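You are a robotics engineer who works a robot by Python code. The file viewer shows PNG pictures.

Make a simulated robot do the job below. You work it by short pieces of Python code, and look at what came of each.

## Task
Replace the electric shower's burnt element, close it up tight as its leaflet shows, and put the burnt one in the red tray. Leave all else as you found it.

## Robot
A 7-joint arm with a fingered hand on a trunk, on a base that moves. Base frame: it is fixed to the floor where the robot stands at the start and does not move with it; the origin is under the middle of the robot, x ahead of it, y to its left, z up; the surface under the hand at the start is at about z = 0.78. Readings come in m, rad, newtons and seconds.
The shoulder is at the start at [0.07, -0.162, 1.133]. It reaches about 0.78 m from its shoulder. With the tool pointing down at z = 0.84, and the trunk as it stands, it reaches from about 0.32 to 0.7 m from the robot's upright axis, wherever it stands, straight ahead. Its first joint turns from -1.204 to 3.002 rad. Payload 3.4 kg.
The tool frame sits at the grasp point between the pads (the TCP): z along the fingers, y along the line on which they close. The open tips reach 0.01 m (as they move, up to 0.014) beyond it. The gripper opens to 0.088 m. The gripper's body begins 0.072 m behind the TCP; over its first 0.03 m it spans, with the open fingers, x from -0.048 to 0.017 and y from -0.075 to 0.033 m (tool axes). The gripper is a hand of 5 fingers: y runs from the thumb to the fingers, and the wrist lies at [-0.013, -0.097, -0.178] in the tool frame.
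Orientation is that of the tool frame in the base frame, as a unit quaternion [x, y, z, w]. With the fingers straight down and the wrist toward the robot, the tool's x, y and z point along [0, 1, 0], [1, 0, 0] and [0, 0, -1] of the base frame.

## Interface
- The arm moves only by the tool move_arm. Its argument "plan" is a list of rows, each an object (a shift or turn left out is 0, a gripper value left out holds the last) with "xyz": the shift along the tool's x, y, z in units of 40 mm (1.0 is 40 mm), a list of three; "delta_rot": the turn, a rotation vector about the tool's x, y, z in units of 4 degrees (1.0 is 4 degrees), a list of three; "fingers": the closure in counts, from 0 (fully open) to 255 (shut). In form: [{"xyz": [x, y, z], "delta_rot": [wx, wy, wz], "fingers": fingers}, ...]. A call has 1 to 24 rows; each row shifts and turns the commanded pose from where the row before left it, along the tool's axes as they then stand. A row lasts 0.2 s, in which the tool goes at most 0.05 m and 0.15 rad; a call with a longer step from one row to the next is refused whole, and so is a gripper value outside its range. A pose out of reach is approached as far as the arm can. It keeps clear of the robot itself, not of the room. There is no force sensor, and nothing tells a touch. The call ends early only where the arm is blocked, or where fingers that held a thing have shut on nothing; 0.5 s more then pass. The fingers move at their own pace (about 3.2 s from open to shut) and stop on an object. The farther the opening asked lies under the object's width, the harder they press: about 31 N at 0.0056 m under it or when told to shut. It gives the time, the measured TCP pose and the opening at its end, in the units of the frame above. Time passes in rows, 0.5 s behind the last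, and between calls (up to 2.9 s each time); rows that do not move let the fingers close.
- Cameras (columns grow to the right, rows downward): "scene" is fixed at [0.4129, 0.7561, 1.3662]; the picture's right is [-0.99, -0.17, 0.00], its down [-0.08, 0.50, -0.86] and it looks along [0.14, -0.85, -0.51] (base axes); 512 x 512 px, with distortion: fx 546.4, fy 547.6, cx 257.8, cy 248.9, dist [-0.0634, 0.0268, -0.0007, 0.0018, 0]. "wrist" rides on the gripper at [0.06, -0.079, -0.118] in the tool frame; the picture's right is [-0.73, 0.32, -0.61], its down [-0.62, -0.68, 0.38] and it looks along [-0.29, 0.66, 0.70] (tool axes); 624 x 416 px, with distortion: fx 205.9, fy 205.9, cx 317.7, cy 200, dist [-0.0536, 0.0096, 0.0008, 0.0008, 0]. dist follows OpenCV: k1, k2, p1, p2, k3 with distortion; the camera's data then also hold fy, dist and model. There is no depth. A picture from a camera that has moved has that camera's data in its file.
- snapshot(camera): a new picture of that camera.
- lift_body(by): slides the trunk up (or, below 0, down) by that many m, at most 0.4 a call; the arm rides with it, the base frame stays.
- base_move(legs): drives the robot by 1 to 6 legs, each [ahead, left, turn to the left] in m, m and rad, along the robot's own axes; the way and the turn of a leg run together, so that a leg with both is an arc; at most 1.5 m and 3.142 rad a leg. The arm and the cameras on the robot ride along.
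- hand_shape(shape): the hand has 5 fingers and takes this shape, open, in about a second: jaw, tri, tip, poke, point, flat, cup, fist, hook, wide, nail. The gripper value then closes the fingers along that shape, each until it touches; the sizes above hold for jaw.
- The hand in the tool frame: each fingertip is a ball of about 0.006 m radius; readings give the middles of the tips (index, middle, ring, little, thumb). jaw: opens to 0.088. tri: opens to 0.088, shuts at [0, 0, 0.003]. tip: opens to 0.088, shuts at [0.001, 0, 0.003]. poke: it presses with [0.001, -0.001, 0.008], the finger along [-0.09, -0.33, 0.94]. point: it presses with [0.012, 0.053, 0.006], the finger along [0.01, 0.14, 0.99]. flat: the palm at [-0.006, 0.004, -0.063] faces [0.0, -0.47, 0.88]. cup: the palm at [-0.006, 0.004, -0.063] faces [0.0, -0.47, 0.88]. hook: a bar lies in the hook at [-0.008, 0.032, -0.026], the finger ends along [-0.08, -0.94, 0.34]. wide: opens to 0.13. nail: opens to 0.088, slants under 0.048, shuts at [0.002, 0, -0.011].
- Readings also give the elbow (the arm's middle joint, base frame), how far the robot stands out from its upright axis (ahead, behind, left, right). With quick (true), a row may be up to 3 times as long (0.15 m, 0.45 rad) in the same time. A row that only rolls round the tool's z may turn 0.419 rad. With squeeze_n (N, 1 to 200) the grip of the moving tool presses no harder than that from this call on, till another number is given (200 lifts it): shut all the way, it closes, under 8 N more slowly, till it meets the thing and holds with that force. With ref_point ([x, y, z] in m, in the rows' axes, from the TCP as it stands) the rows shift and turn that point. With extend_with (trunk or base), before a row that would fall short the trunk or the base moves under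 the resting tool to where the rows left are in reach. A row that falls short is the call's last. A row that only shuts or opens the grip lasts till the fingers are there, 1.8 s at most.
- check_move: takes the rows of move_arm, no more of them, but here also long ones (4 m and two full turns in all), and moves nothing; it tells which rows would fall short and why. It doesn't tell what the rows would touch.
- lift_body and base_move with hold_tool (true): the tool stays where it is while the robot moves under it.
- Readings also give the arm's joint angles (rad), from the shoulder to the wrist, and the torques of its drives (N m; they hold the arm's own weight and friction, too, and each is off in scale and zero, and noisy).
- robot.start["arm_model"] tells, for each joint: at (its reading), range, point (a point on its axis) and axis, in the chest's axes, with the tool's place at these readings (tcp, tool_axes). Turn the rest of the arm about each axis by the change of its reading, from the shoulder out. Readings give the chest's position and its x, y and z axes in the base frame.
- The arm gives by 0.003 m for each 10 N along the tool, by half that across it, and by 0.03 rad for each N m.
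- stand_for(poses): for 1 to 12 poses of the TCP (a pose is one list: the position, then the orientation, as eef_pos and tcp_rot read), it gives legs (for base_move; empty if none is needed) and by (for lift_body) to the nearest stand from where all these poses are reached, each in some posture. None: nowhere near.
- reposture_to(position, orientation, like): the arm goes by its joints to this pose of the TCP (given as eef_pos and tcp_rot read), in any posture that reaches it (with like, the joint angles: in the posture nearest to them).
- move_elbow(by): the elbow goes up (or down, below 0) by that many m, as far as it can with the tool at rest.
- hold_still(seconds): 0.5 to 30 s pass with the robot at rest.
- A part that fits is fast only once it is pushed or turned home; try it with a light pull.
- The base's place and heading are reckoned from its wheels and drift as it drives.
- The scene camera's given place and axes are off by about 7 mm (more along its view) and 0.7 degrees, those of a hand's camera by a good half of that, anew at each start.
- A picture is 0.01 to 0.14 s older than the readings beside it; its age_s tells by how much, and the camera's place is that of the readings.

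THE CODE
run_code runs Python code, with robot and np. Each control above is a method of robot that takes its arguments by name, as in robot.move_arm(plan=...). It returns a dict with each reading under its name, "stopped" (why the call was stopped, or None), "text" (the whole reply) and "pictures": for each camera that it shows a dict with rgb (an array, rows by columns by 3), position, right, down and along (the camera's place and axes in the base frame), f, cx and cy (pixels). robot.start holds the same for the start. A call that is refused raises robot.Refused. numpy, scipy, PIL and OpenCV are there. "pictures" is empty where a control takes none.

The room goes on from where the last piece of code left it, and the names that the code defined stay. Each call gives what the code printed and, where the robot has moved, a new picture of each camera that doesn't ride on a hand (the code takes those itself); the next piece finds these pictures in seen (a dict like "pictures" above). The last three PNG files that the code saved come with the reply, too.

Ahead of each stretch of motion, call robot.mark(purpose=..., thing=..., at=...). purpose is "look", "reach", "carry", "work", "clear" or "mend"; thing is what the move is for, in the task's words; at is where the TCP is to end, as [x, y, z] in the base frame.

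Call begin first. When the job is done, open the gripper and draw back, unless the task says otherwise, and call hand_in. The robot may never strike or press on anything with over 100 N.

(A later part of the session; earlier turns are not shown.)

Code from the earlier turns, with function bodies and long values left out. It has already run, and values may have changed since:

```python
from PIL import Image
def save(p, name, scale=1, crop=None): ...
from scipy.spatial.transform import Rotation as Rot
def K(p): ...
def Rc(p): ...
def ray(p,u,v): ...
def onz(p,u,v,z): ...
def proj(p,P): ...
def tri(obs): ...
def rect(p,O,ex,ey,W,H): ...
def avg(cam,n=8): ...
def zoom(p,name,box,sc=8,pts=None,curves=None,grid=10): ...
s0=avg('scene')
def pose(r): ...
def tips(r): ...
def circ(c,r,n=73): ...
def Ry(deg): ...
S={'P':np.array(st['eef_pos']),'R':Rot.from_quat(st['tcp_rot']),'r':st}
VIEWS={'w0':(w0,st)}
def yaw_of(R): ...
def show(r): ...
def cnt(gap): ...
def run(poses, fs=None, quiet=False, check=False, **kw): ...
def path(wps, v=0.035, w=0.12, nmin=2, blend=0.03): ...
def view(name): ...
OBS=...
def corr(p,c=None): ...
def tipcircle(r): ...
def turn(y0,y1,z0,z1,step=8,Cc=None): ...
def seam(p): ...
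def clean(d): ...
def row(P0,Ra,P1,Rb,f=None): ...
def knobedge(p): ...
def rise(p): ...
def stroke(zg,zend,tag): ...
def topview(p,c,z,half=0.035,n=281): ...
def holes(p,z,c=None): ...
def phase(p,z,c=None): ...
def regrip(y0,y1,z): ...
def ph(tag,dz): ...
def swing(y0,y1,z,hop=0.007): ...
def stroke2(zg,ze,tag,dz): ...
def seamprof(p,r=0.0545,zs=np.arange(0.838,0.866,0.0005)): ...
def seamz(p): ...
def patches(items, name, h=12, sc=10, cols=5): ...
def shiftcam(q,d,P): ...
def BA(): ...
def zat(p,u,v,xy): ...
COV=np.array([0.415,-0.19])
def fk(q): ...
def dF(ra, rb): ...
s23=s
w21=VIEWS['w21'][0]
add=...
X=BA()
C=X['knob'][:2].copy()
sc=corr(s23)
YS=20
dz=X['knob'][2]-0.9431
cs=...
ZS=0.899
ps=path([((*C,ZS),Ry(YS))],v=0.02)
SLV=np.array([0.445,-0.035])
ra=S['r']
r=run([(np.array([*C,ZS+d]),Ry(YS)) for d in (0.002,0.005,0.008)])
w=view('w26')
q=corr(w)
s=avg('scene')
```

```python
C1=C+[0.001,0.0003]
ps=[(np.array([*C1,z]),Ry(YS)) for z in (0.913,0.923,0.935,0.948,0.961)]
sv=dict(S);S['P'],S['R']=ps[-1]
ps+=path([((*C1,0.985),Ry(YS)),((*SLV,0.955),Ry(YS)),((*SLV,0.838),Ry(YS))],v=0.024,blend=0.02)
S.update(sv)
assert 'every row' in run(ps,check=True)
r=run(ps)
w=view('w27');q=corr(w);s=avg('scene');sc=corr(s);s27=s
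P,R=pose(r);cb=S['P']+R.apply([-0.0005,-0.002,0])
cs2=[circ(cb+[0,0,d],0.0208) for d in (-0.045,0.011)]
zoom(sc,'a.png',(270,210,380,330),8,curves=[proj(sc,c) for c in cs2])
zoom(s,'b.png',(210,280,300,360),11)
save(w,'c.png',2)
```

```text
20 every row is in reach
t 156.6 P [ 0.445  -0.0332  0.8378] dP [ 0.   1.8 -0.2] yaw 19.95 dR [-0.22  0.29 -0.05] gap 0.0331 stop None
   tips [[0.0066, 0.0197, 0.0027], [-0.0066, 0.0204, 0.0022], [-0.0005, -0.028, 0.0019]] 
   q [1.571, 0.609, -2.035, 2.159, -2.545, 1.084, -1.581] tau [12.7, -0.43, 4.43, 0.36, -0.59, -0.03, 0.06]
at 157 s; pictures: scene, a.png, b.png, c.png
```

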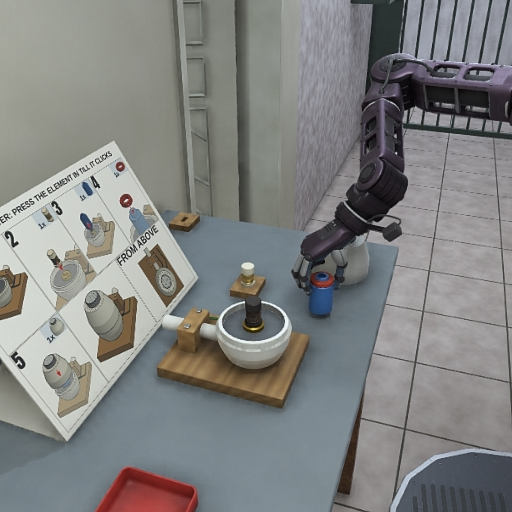

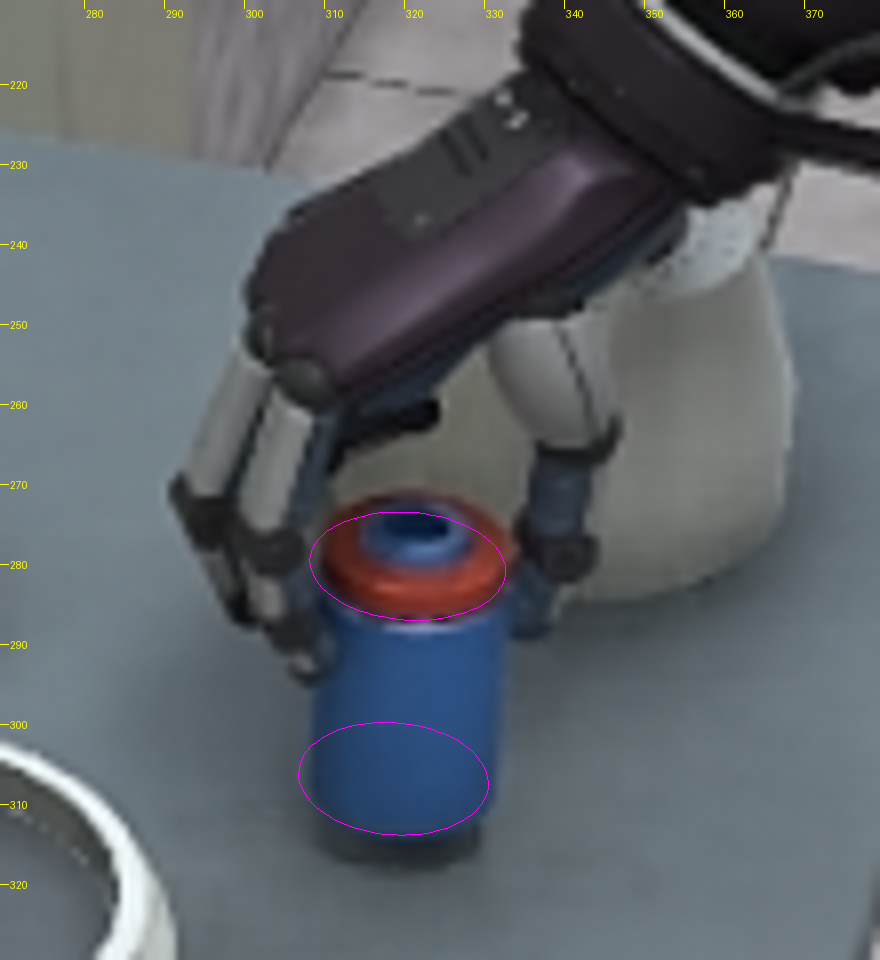

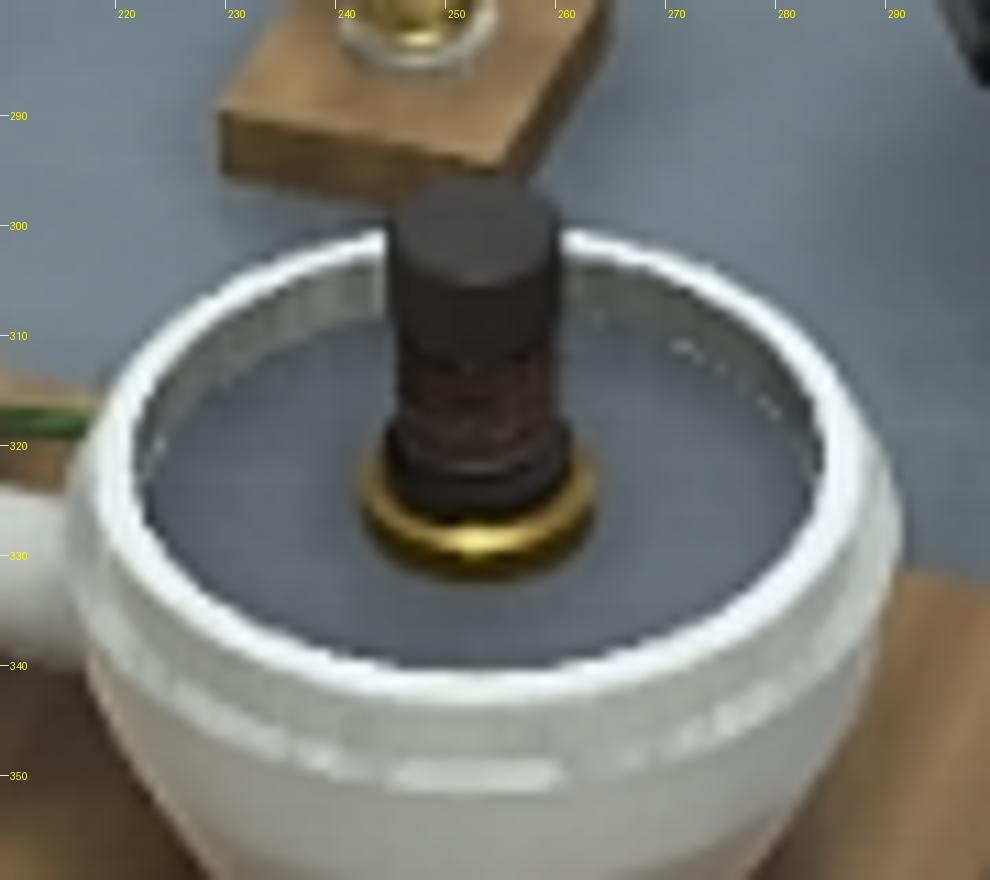

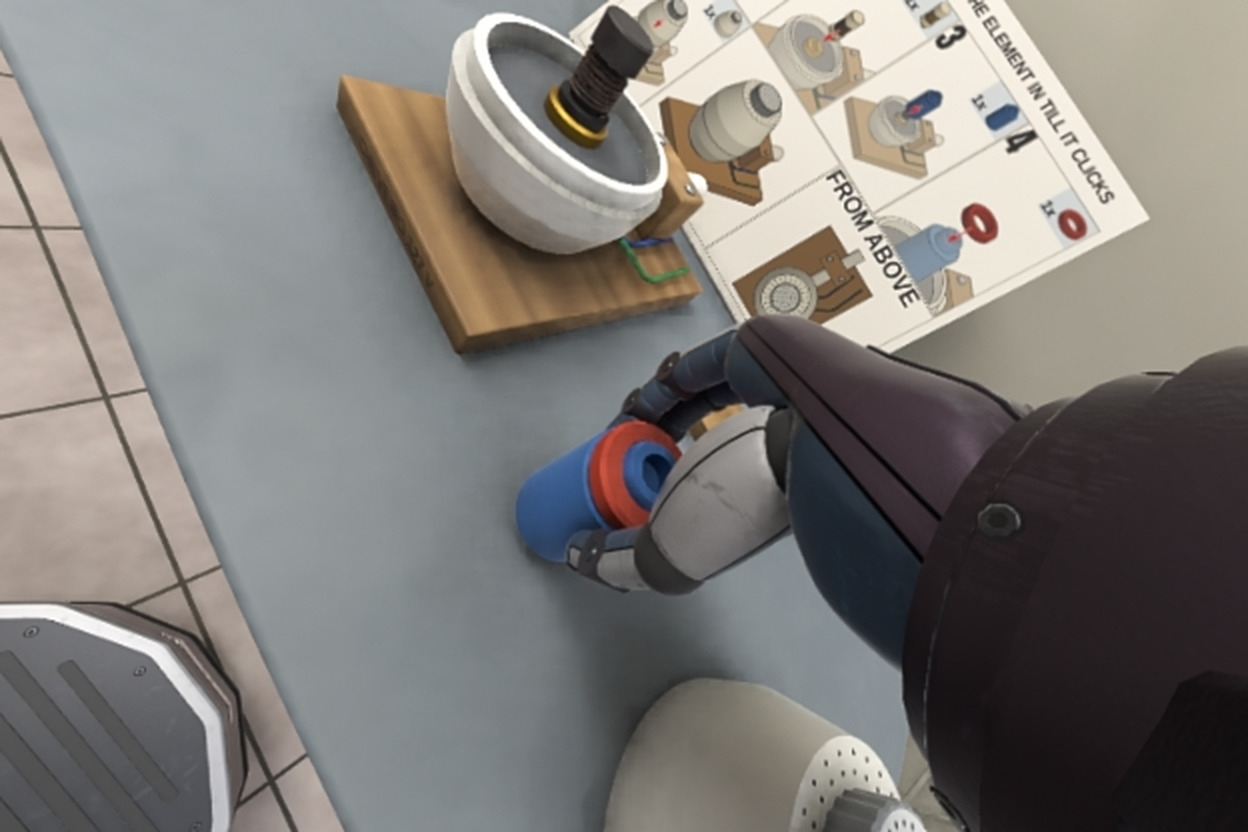

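```python
ra=S['r']
r=run([(np.array([*SLV,z]),Ry(YS)) for z in (0.831,0.826,0.8235,0.822)]);print(dF(ra,r))
w=view('w28');q=corr(w);s=avg('scene');sc=corr(s);s28=s
zoom(sc,'a.png',(270,210,380,330),8)
zoom(q,'b.png',(230,160,380,310),6)
```

```text
t 157.7 P [ 0.4459 -0.0358  0.8239] dP [ 0.9 -0.8  1.9] yaw 19.95 dR [-0.03  0.16 -0.05] gap 0.0337 stop None
   tips [[0.0066, 0.0197, 0.0027], [-0.0066, 0.0204, 0.0022], [-0.0005, -0.028, 0.0019]] 
   q [1.531, 0.606, -2.044, 2.135, -2.588, 1.072, -1.573] tau [11.13, -1.36, 3.48, 0.43, -0.18, -0.01, 0.02]
[-0.6  0.3 -3.4]
at 158 s; pictures: scene, a.png, b.png
```

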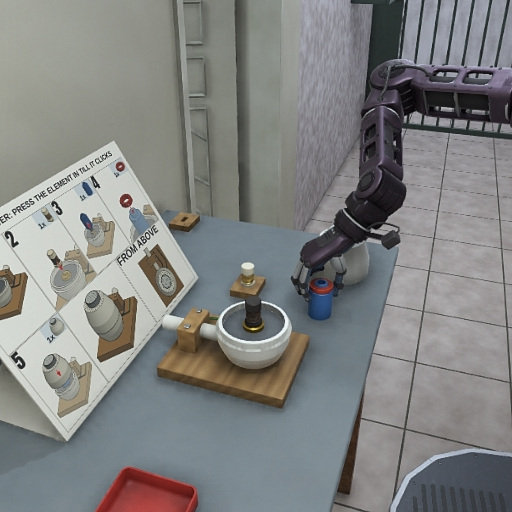

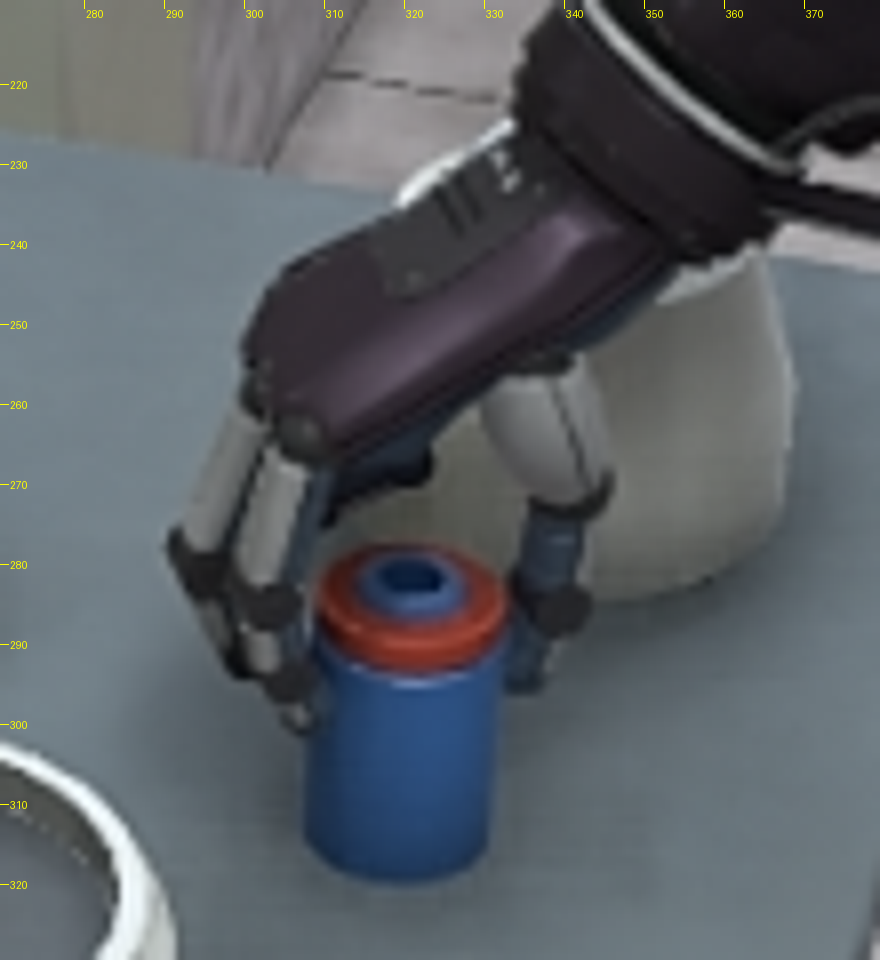

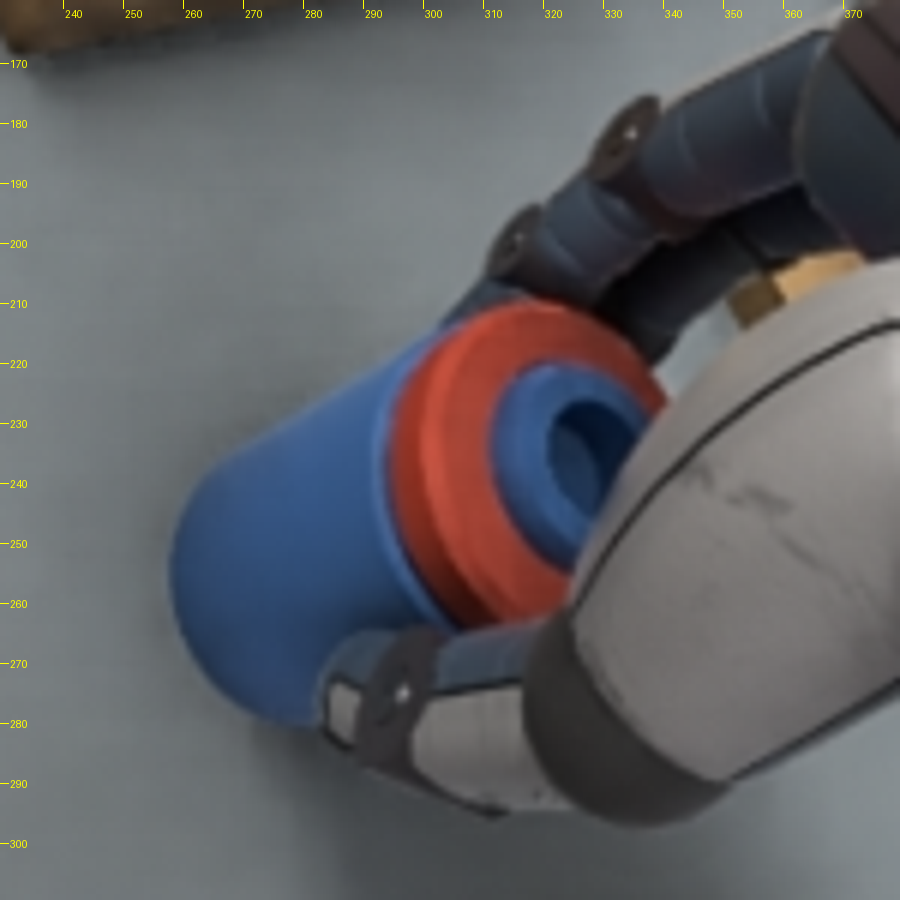

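```python
q=corr(w21);sc=corr(s27)
T=[onz(q,u/2,v/2,0.802) for u,v in [(449,201),(531,231),(531,322),(437,293)]];print(np.array(T),np.mean(T,0))
print(tri([(q,265.5,161),(sc,126,466)]),tri([(q,218.5,146.5),(sc,198,487)]))
print('burnt top',zat(sc,252.6,300.5,C),tri([(sc,252.6,300.5),(corr(VIEWS['w27'][0]),315,16.5)]))
robot.mark(purpose='clear',thing='blue sleeve with its red ring',at=[*SLV,0.822])
r=run([(S['P'],S['R'])],cnt(0.06))
w=view('w29');s29=avg('scene')
robot.mark(purpose='reach',thing='burnt element',at=[*C,0.897])
ps=path([((*SLV,0.90),Ry(YS)),((0.50,0.06,0.945),Ry(YS)),((*C,0.93),Ry(YS))],v=0.03,blend=0.02)
assert 'every row' in run(ps,check=True) and r['finger_gap']>0.055
r=run(ps,[cnt(0.06)]*4+[cnt(0.042)]*(len(ps)-4))
w=view('w30');q=corr(w);s=avg('scene');s30=s
cs=[circ([*C,0.8645],0.047),circ([*C,0.854],0.016),circ([*C,0.858],0.016),circ([*C,0.862],0.0125),circ([*C,0.887],0.0112),circ([*C,0.901],0.0112)]
zoom(q,'a.png',(220,180,350,300),8,curves=[proj(q,c) for c in cs])
zoom(corr(s),'b.png',(215,255,345,360),8,curves=[proj(corr(s),c) for c in cs])
```

```text
[[0.5731 0.4887 0.802 ]
 [0.6733 0.4794 0.802 ]
 [0.6493 0.3413 0.802 ]
 [0.5504 0.3598 0.802 ]] [0.6115 0.4173 0.802 ]
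(array([0.6511, 0.3437, 0.7984]), [0.0003, 0.0003]) (array([0.5521, 0.3597, 0.8025]), [0.0018, 0.0018])
burnt top [0.5329 0.1136 0.9016] (array([0.5332, 0.1122, 0.9004]), [0.0001, 0.0001])
t 159.2 P [ 0.4444 -0.0355  0.8222] dP [-0.6 -0.5  0.2] yaw 19.95 dR [-0.12  0.23 -0.05] gap 0.061 stop None
   tips [[0.0075, 0.036, 0.0027], [-0.0076, 0.0359, 0.0032], [0.0004, -0.0375, 0.0035]] 
   q [1.529, 0.606, -2.044, 2.135, -2.588, 1.072, -1.573] tau [13.3, -0.91, 4.3, 0.34, -0.51, -0.01, 0.01]
10 every row is in reach
t 161.9 P [0.5313 0.1132 0.9301] dP [-1.3233 -0.3757  0.1   ] yaw 19.95 dR [-0.09  0.07 -0.05] gap 0.0413 stop None
   tips [[0.0074, 0.0271, 0.0025], [-0.0077, 0.0267, 0.0025], [-0.0003, -0.0272, 0.0031]] 
   q [1.721, 0.133, -1.855, 1.592, -2.073, 1.063, -1.819] tau [15.52, 0.07, 4.54, -1.1, -0.53, -0.18, 0.03]
at 162 s; pictures: scene, a.png, b.png
```

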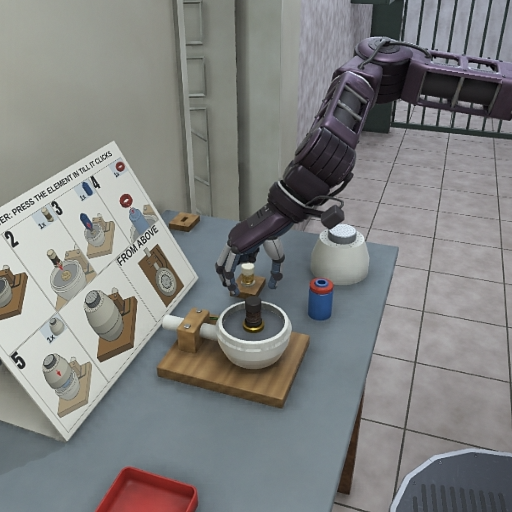

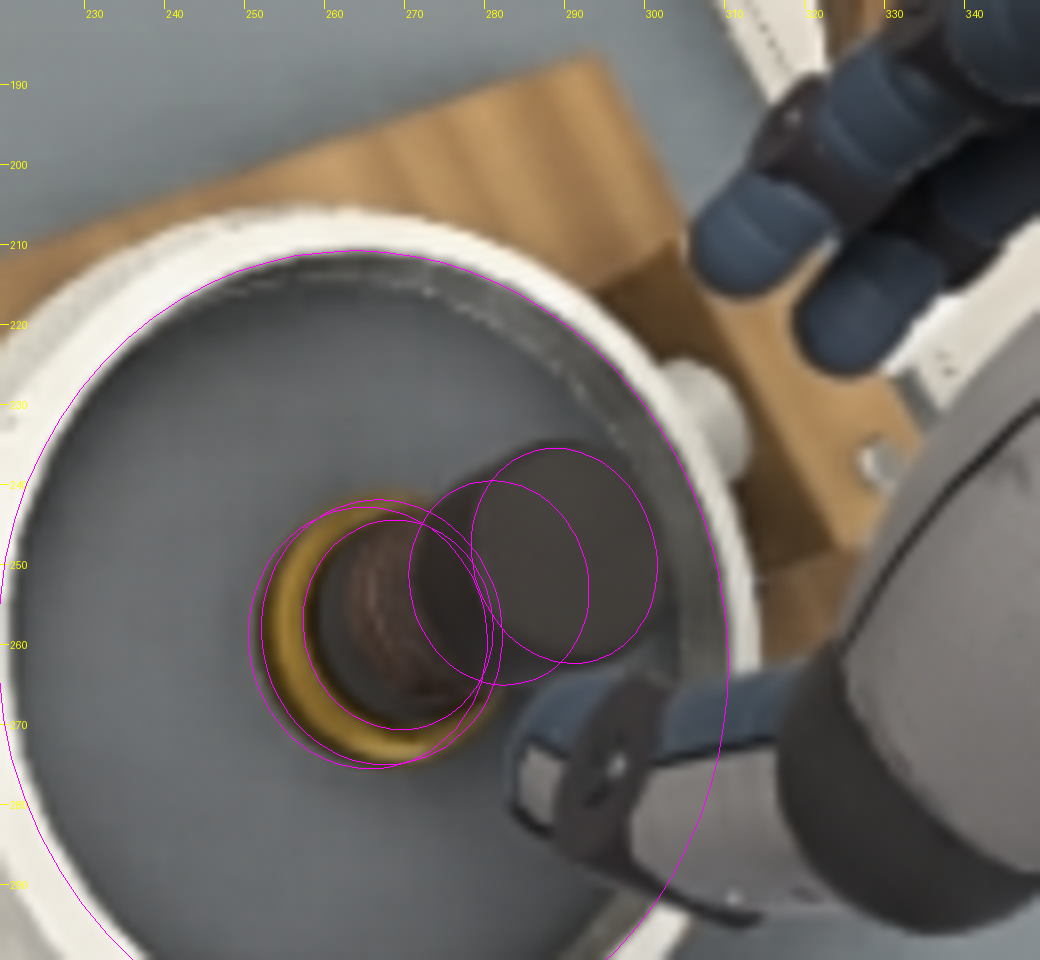

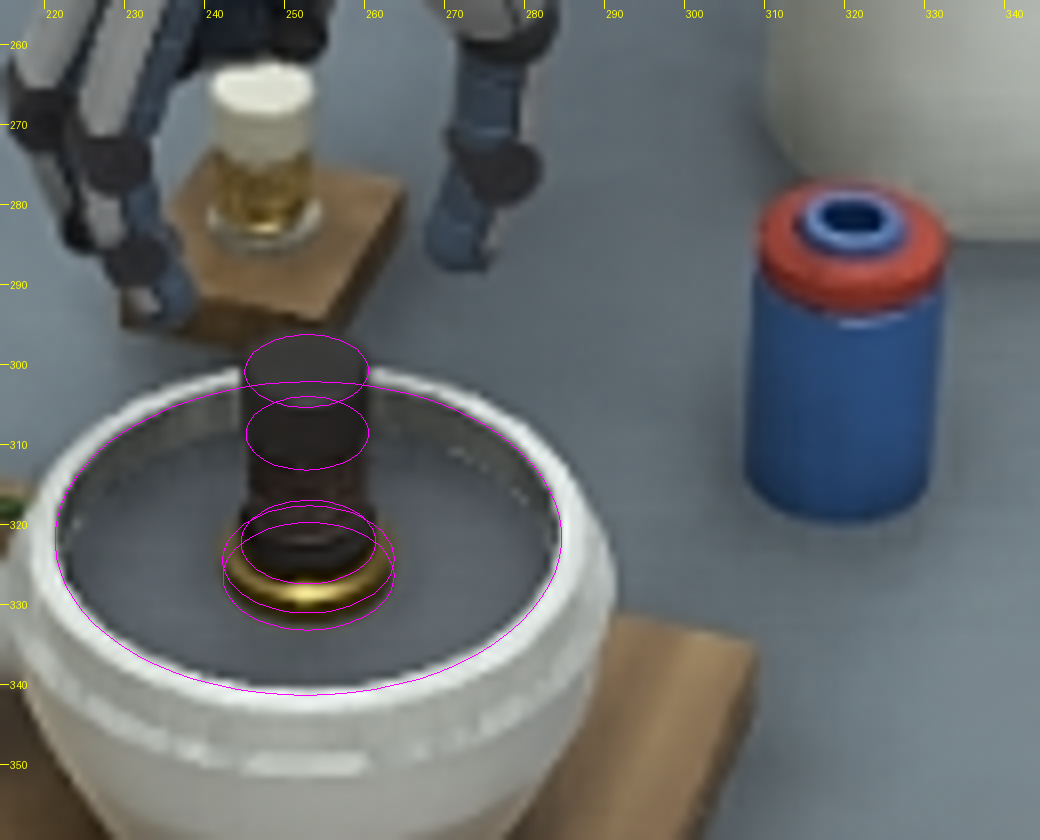

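```python
ZE=0.8965
ps=path([((*C,ZE),Ry(YS))],v=0.018)
r=run(ps+[ps[-1]],[cnt(0.036)]*len(ps)+[255],squeeze_n=200);print(tipcircle(r))
w=view('w31');q=corr(w);s=avg('scene');s31=s
def bright(p,g=0.6):
    q=dict(p);q['rgb']=(255*(p['rgb']/255.)**g).astype(np.uint8);return q
zoom(bright(q),'a.png',(240,180,360,290),8)
zoom(bright(s),'b.png',(210,260,300,350),10)
```

```text
t 164.5 P [0.5327 0.1152 0.8968] dP [0.0767 1.6243 0.3   ] yaw 19.95 dR [-0.09  0.07 -0.05] gap 0.0115 stop None
   tips [[0.0078, 0.0103, 0.0023], [-0.0075, 0.0122, 0.0035], [-0.0003, -0.0152, 0.0022]] 
   q [1.658, 0.12, -1.89, 1.569, -2.147, 1.031, -1.784] tau [15.81, -0.36, 4.43, -1.17, -0.44, 0.09, -0.02]
(array([-0.0014, -0.0008]), np.float64(0.014408359107787856), array([0.5324, 0.1136, 0.8968]))
at 164 s; pictures: scene, a.png, b.png
```

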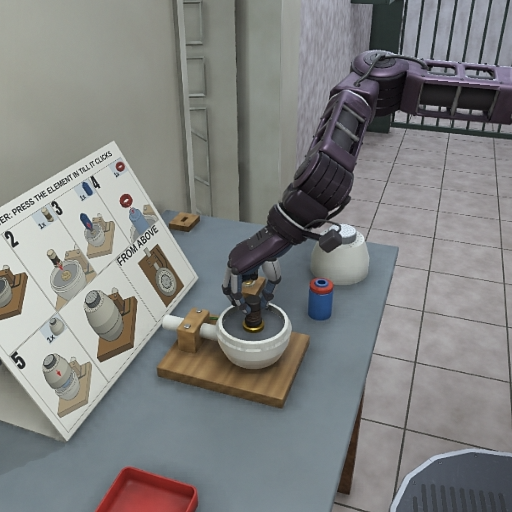

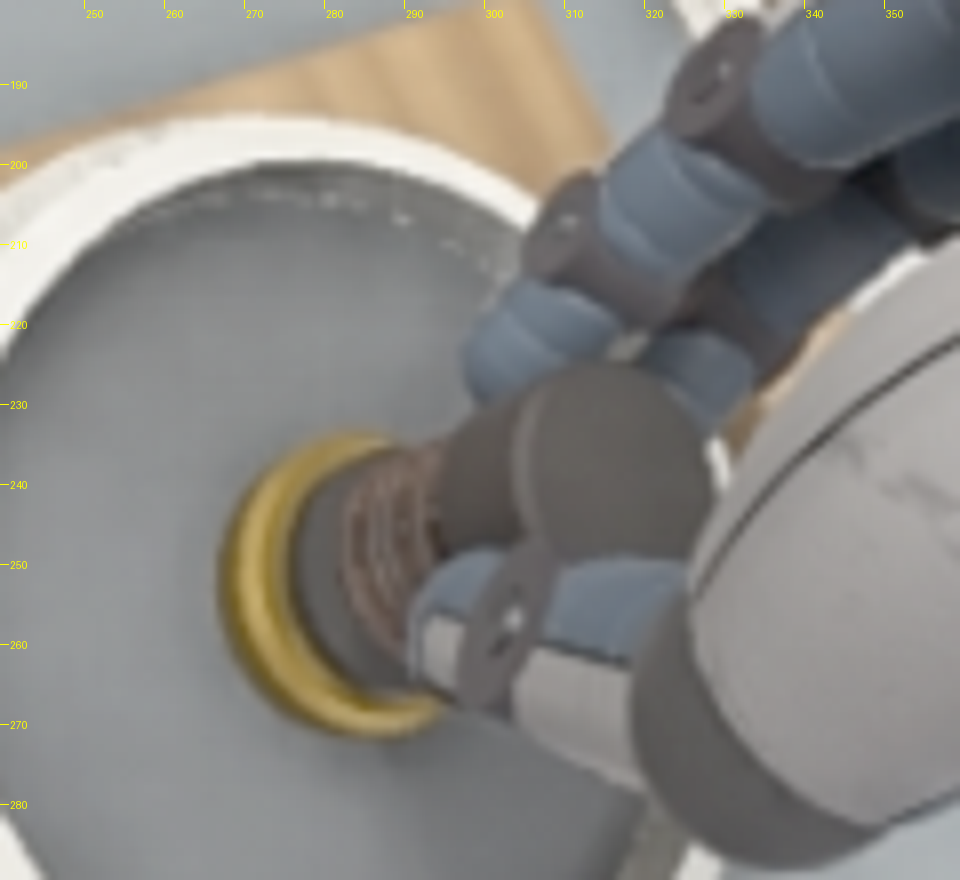

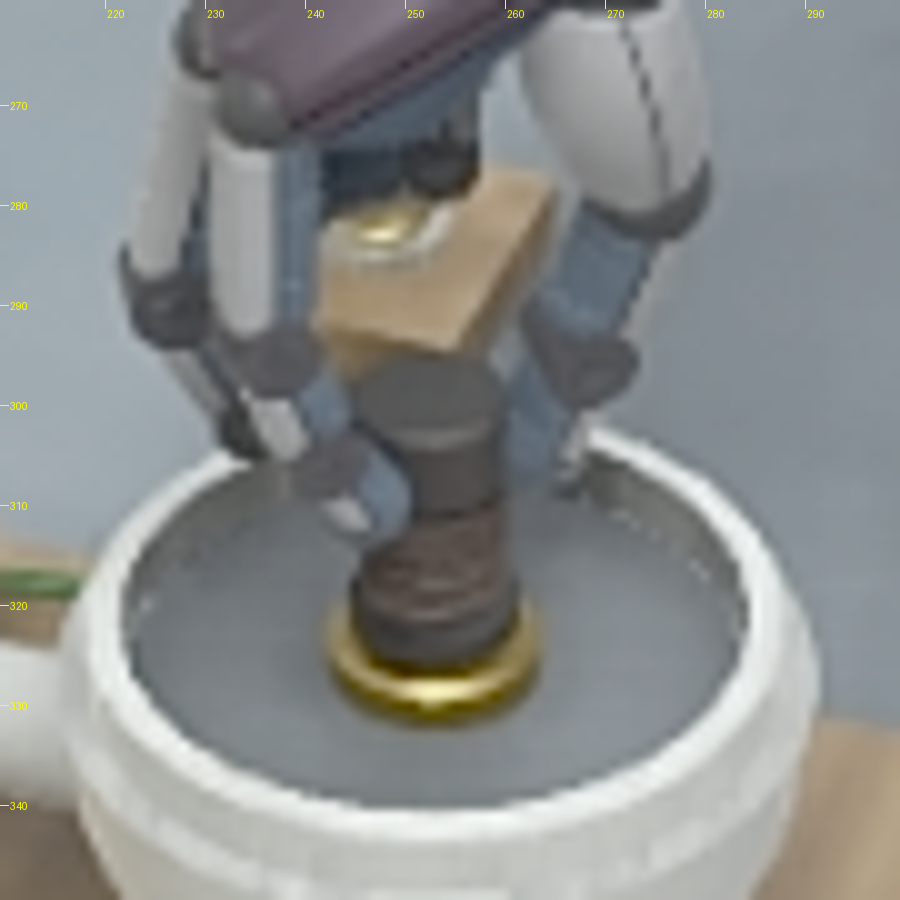

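```python
robot.mark(purpose='work',thing='burnt element',at=[*C,ZE+0.012])
ra=S['r']
r=run([(np.array([*C,ZE+d]),Ry(YS)) for d in (0.002,0.004,0.006,0.008,0.010,0.012)]);print(dF(ra,r))
w=view('w32');q=corr(w);s=avg('scene');s32=s
zoom(bright(q),'a.png',(240,180,360,290),8)
zoom(bright(s),'b.png',(210,260,300,350),10)
```

```text
t 166.0 P [0.5337 0.1144 0.9076] dP [ 1.0767  0.8243 -0.9   ] yaw 19.95 dR [-0.09  0.07 -0.05] gap 0.0107 stop None
   tips [[0.009, 0.0092, 0.0029], [-0.0075, 0.0122, 0.0035], [-0.0003, -0.0149, 0.0017]] 
   q [1.679, 0.126, -1.878, 1.58, -2.122, 1.044, -1.796] tau [16.24, -0.18, 4.87, -0.82, -0.43, -0.1, -0.03]
[-0.7  0.3  1.3]
at 166 s; pictures: scene, a.png, b.png
```

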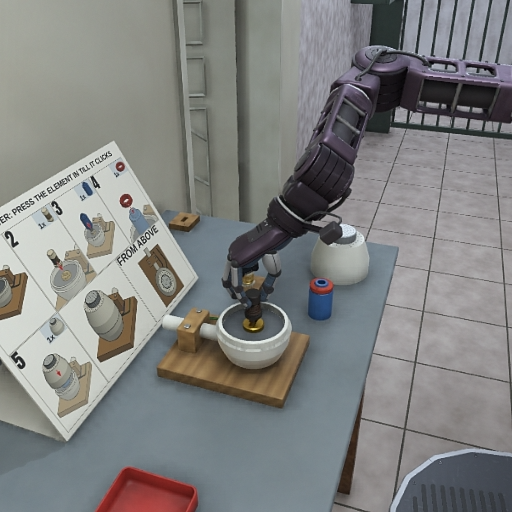

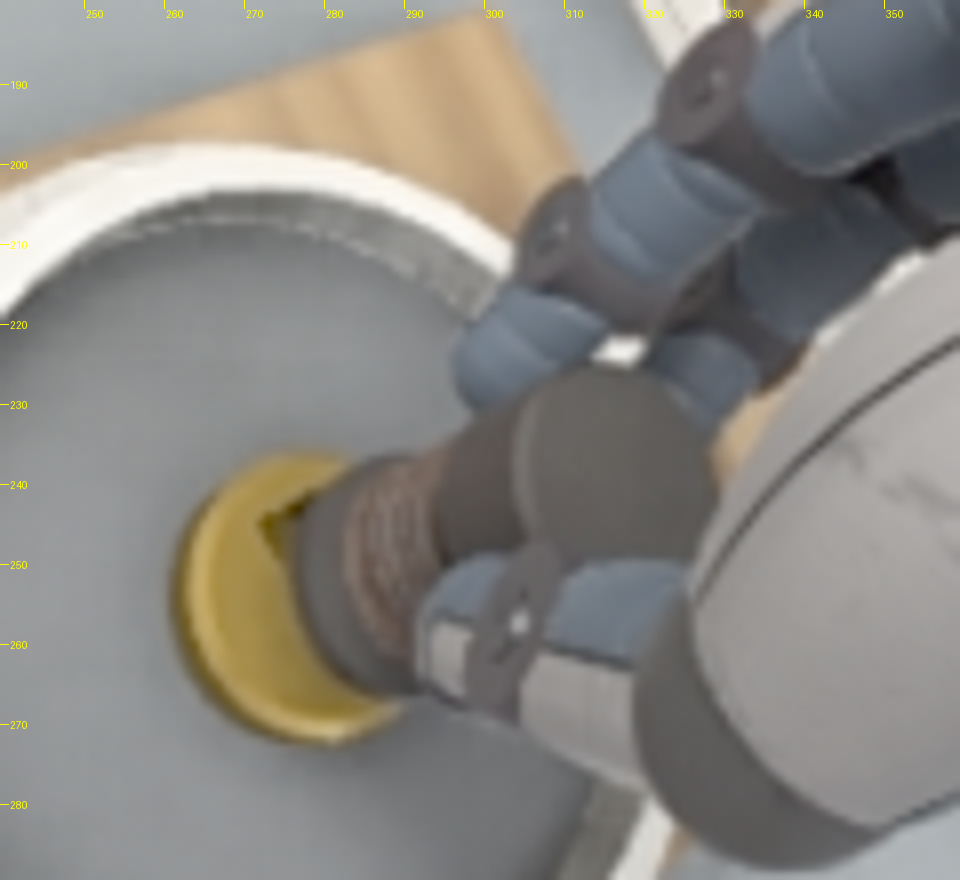

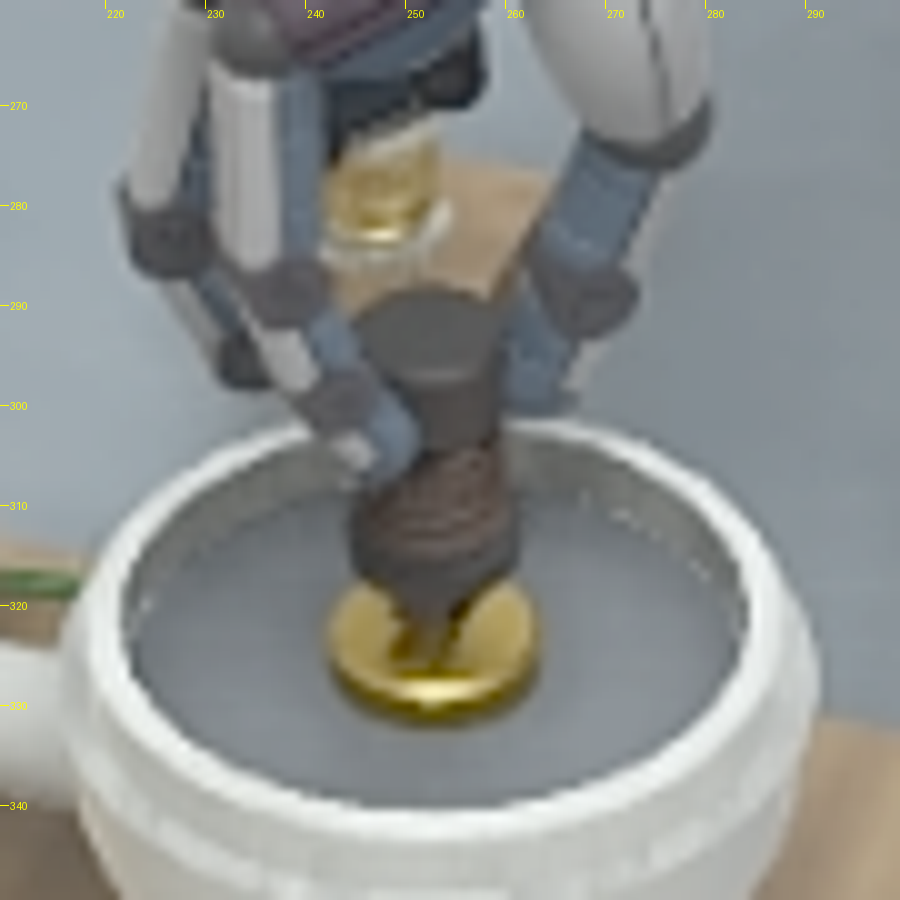

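```python
TRAY=np.array([0.607,0.41])
robot.mark(purpose='carry',thing='burnt element',at=[*TRAY,0.825])
r=run(path([((*C,0.955),Ry(YS))],v=0.018))
w=view('w33');q=corr(w);s=avg('scene');s33=s
zoom(bright(q),'a.png',(220,200,340,300),9)
zoom(bright(s),'b.png',(215,240,290,350),10)
Image.fromarray(topview(q,C,0.8585,half=0.02,n=801)).save('c.png')
import re,time
def yawrange(G,y0):
    out=[]
    for sgn in (-1,1):
        plan=[row(S['P'],S['R'],G,Ry(y0))]+[row(G,Ry(y0+sgn*6*i),G,Ry(y0+sgn*6*(i+1))) for i in range(23)]
        t=robot.check_move(plan=plan)['text'];m=re.search(r'fall short: row (\d+)',t)
        k=int(m.group(1)) if m else 25
        out.append(None if k==1 else y0+sgn*6*(k-2))
    return out
t0=time.time()
for gx,gy,gz in [(0.533,0.114,0.945),(0.50,-0.08,0.945),(0.533,-0.08,0.945),(0.47,-0.12,0.945),(0.50,-0.08,0.85),(0.50,-0.08,0.78),(0.56,-0.12,0.945),(0.56,-0.12,0.85)]:
    print(gx,gy,gz,yawrange(np.array([gx,gy,gz]),0),round(time.time()-t0,1))
print(robot.stand_for(poses=[[*TRAY,0.83,*Ry(40).as_quat().tolist()]])['text'])
```

```text
t 167.3 P [0.5331 0.1135 0.9556] dP [ 0.4767 -0.0757  0.6   ] yaw 19.95 dR [-0.09  0.07 -0.05] gap 0.0107 stop None
   tips [[0.009, 0.0092, 0.0029], [-0.0075, 0.0122, 0.0035], [-0.0003, -0.0149, 0.0017]] 
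   q [1.765, 0.141, -1.824, 1.593, -2.016, 1.089, -1.854] tau [15.93, -0.95, 4.96, -1.8, -0.44, -0.08, -0.07]
0.533 0.114 0.945 [-48, 60] 1.1
0.5 -0.08 0.945 [-96, 54] 2.3
0.533 -0.08 0.945 [-90, 48] 3.4
0.47 -0.12 0.945 [-108, 54] 4.3
0.5 -0.08 0.85 [-108, 54] 5.3
0.5 -0.08 0.78 [-114, 60] 6.5
0.56 -0.12 0.945 [-90, 42] 8.0
0.56 -0.12 0.85 [-96, 42] 9.3
legs: [[0.15, 0.225, 0.0]]
by: 0.0
at 167 s; pictures: scene, a.png, b.png, c.png
```

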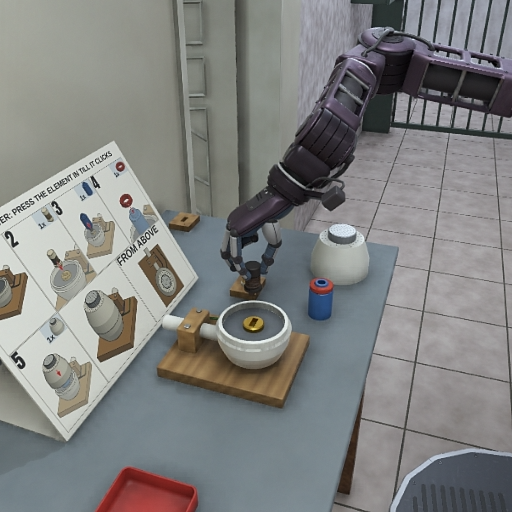

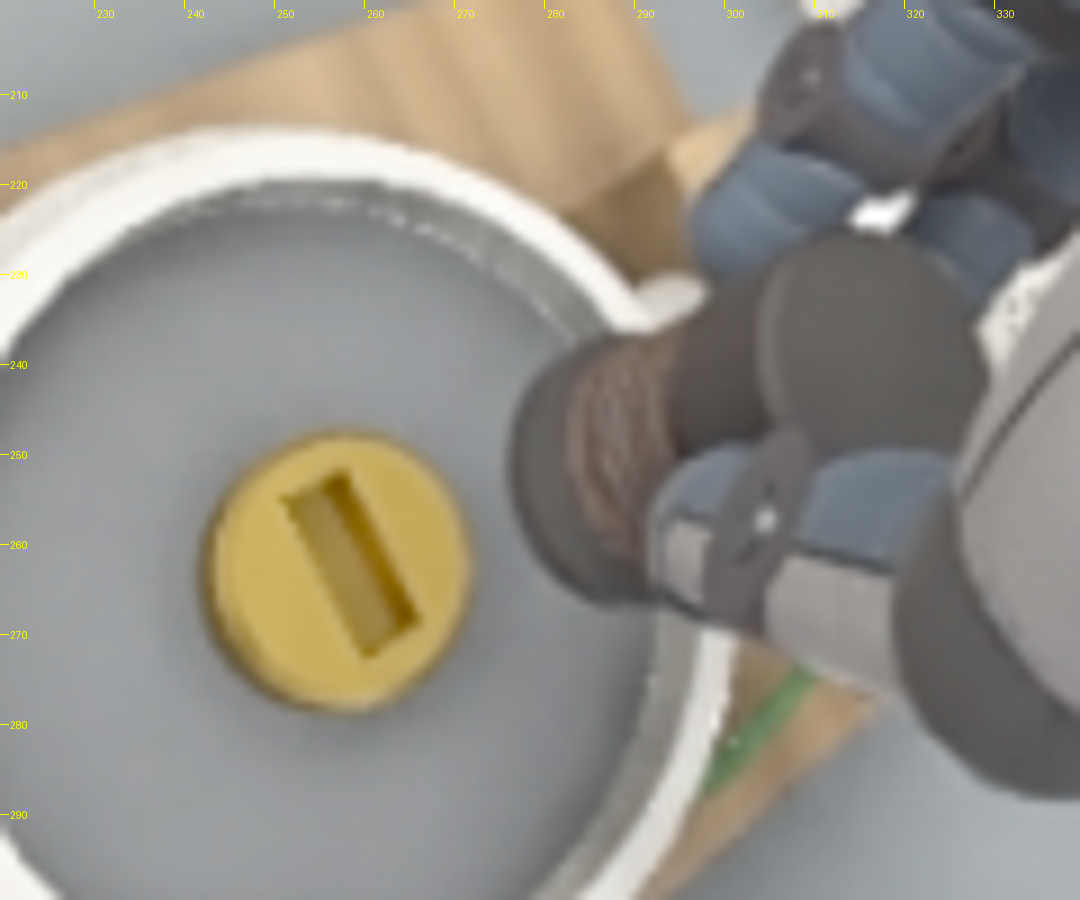

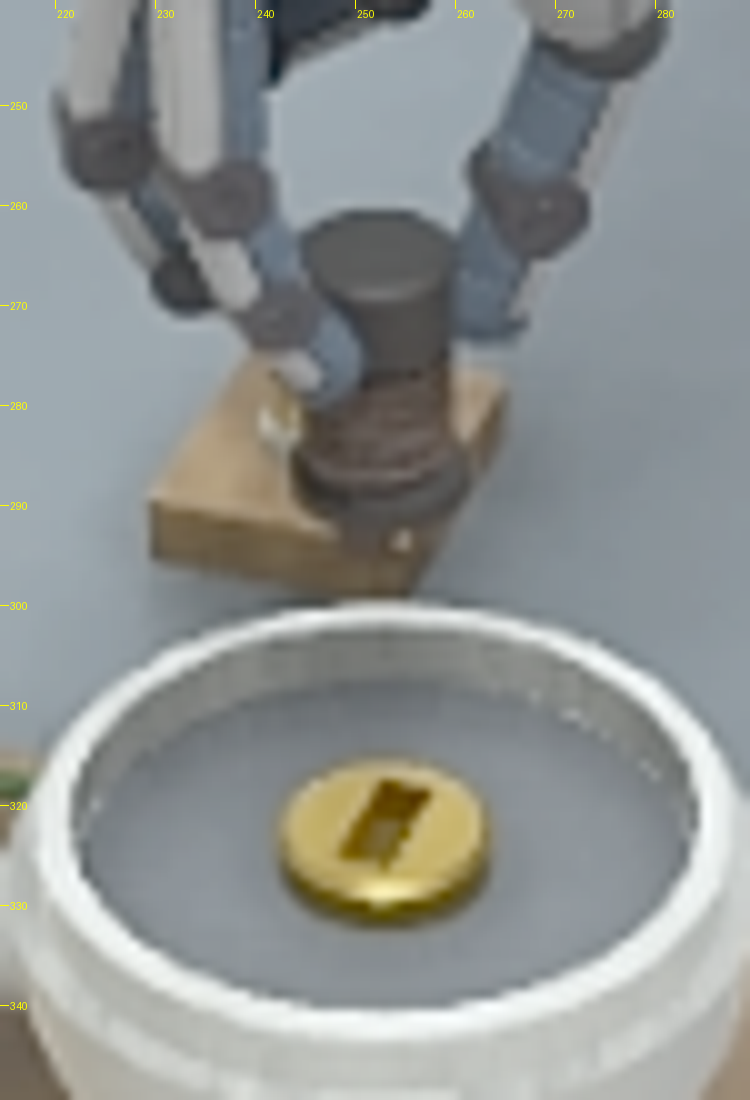

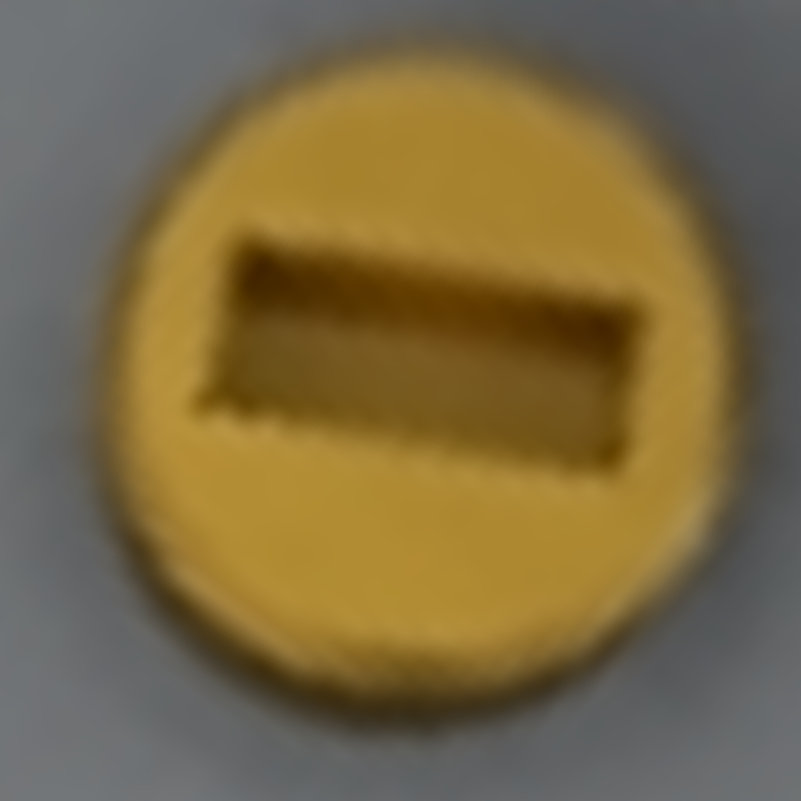

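```python
B=np.array([0.06,0.235,0])
def chk(wps,off=np.zeros(3)):
    plan=[];P,R=S['P'],S['R']
    for p,r_ in wps:
        p=np.array(p)-off;plan.append(row(P,R,p,r_));P,R=p,r_
    print(robot.check_move(plan=plan)['text'].split('\n')[0])
RT=Rot.from_rotvec(np.radians(40)*np.array([np.cos(-0.16),np.sin(-0.16),0]))*Ry(-5)
print(RT.as_matrix())
EL=X['el'][:2].copy()
for ye in (0,-9,-25):
    chk([((0.605,0.40,0.90),RT),((0.612,0.42,0.825),RT),((0.60,0.38,0.93),Ry(ye)),((0.56,0.1,0.93),Ry(ye)),((*EL,0.90),Ry(ye)),((*EL,0.826),Ry(ye)),((*EL,0.95),Ry(ye)),((*C,0.95),Ry(ye)),((*C,0.885),Ry(ye)),((*C,0.95),Ry(ye)),
     ((*SLV,0.92),Ry(-20)),((*SLV,0.822),Ry(-20)),((*SLV,0.97),Ry(-20)),((*C,0.97),Ry(-10)),((*C,0.9),Ry(-10)),((*C,0.97),Ry(-10)),((*COV,0.95),Ry(-35)),((*COV,0.863),Ry(-35)),((*COV,1.03),Ry(-35)),((*C,1.035),Ry(30)),((*C,0.945),Ry(50))],B)
```

```text
[[ 0.05    0.9935  0.1024]
 [ 0.7658 -0.1039  0.6346]
 [ 0.6411  0.0467 -0.766 ]]
every row is in reach
every row is in reach
every row is in reach
at 167 s; pictures: scene
```

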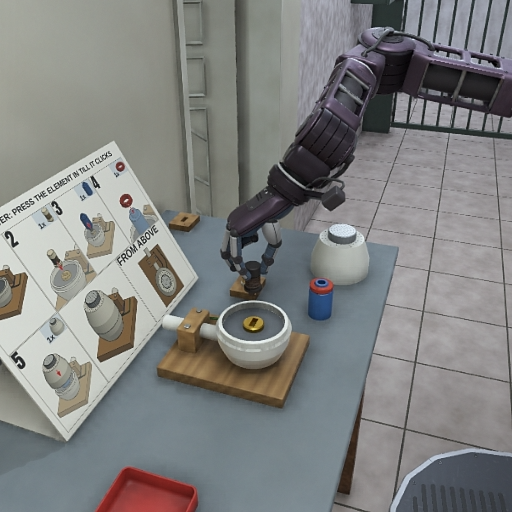

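```python
robot.mark(purpose='carry',thing='burnt element',at=[0.612,0.42,0.825])
r=robot.base_move(legs=[[0.06,0.235,0.0]]);print(r['text'])
S['r']=r;S['P'],S['R']=pose(r);show(r)
w=view('w34');q=corr(w);s=avg('scene');s34=s
zoom(q,'a.png',(0,0,624,416),2,pts=proj(q,np.array(T+[X[k] for k in ('lBL','bFL','bNL','scL')])),grid=50)
```

```text
time_s: 169.5
eef_pos: [0.5951, 0.3412, 0.9553]
tcp_rot: [0.574, 0.819, -0.001, 0.0]
finger_gap: 0.011
shape: tri
fingertips: [[0.0058, 0.0107, 0.004], [-0.0092, 0.013, 0.0039], [-0.0212, -0.0042, -0.0556], [-0.0306, -0.0043, -0.0583], [-0.0001, -0.0154, 0.0018]]
joint angles: [1.765, 0.14, -1.824, 1.592, -2.016, 1.089, -1.855]
joint torques: [15.71, -0.72, 4.96, -1.57, -0.54, -0.13, -0.02]
elbow: [0.4389, 0.0504, 1.1862]
trunk travel left (down, up): [-0.62, 0.32]
robot x, y, heading: [0.0617, 0.2269, -0.0]
stands out: [0.582, 0.261, 0.261, 0.261]
chest position: [0.0638, 0.2283, 1.1331]
chest axes: [[1.0, -0.0002, -0.0013], [0.0002, 1.0, 0.0003], [0.0013, -0.0003, 1.0]]
t 169.5 P [0.5951 0.3412 0.9553] dP [0. 0. 0.] yaw 19.95 dR [0. 0. 0.] gap 0.011 stop None
   tips [[0.0058, 0.0107, 0.004], [-0.0092, 0.013, 0.0039], [-0.0001, -0.0154, 0.0018]] 
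   q [1.765, 0.14, -1.824, 1.592, -2.016, 1.089, -1.855] tau [15.71, -0.72, 4.96, -1.57, -0.54, -0.13, -0.02]
at 169 s; pictures: scene, a.png
```

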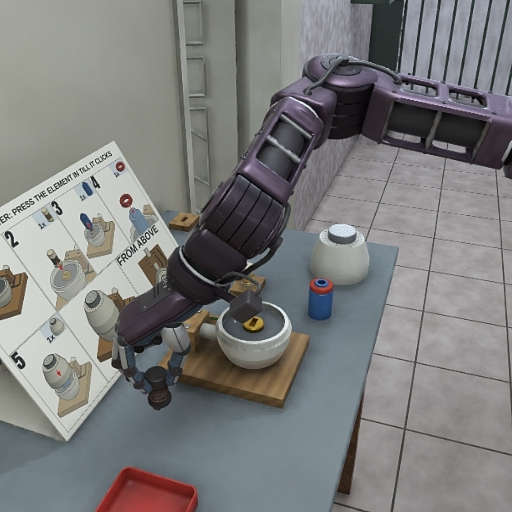

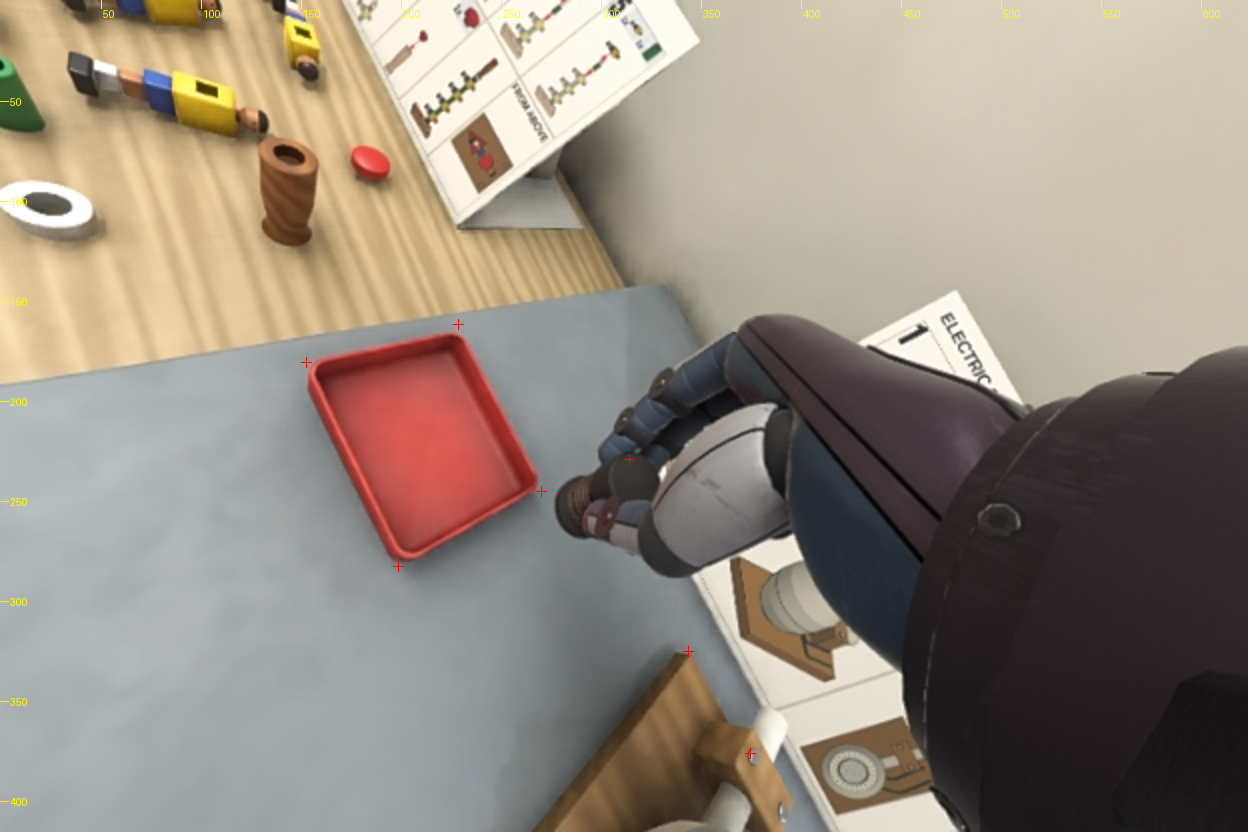

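```python
ps=path([((0.61,0.412,0.875),RT),((0.612,0.42,0.835),RT)],v=0.022,w=0.13)
ps+=[(np.array([0.612,0.42,z]),RT) for z in (0.829,0.826)]
assert 'every row' in run(ps,check=True)
r=run(ps)
w=view('w35');s=avg('scene');save(w,'a.png',2);zoom(s,'b.png',(70,380,250,512),6)
```

```text
12 every row is in reach
t 172.5 P [0.6125 0.4206 0.8256] dP [ 0.5  0.6 -0.4] yaw -6.01 dR [-0.14  0.13 -0.05] gap 0.0108 stop None
   tips [[0.0072, 0.0098, 0.0041], [-0.0074, 0.0128, 0.0026], [-0.001, -0.0149, 0.0027]] 
   q [1.192, 0.087, -1.7, 1.388, -2.831, 0.815, -0.981] tau [14.84, -1.72, 4.52, 1.09, -0.55, -0.18, -0.04]
at 172 s; pictures: scene, a.png, b.png
```

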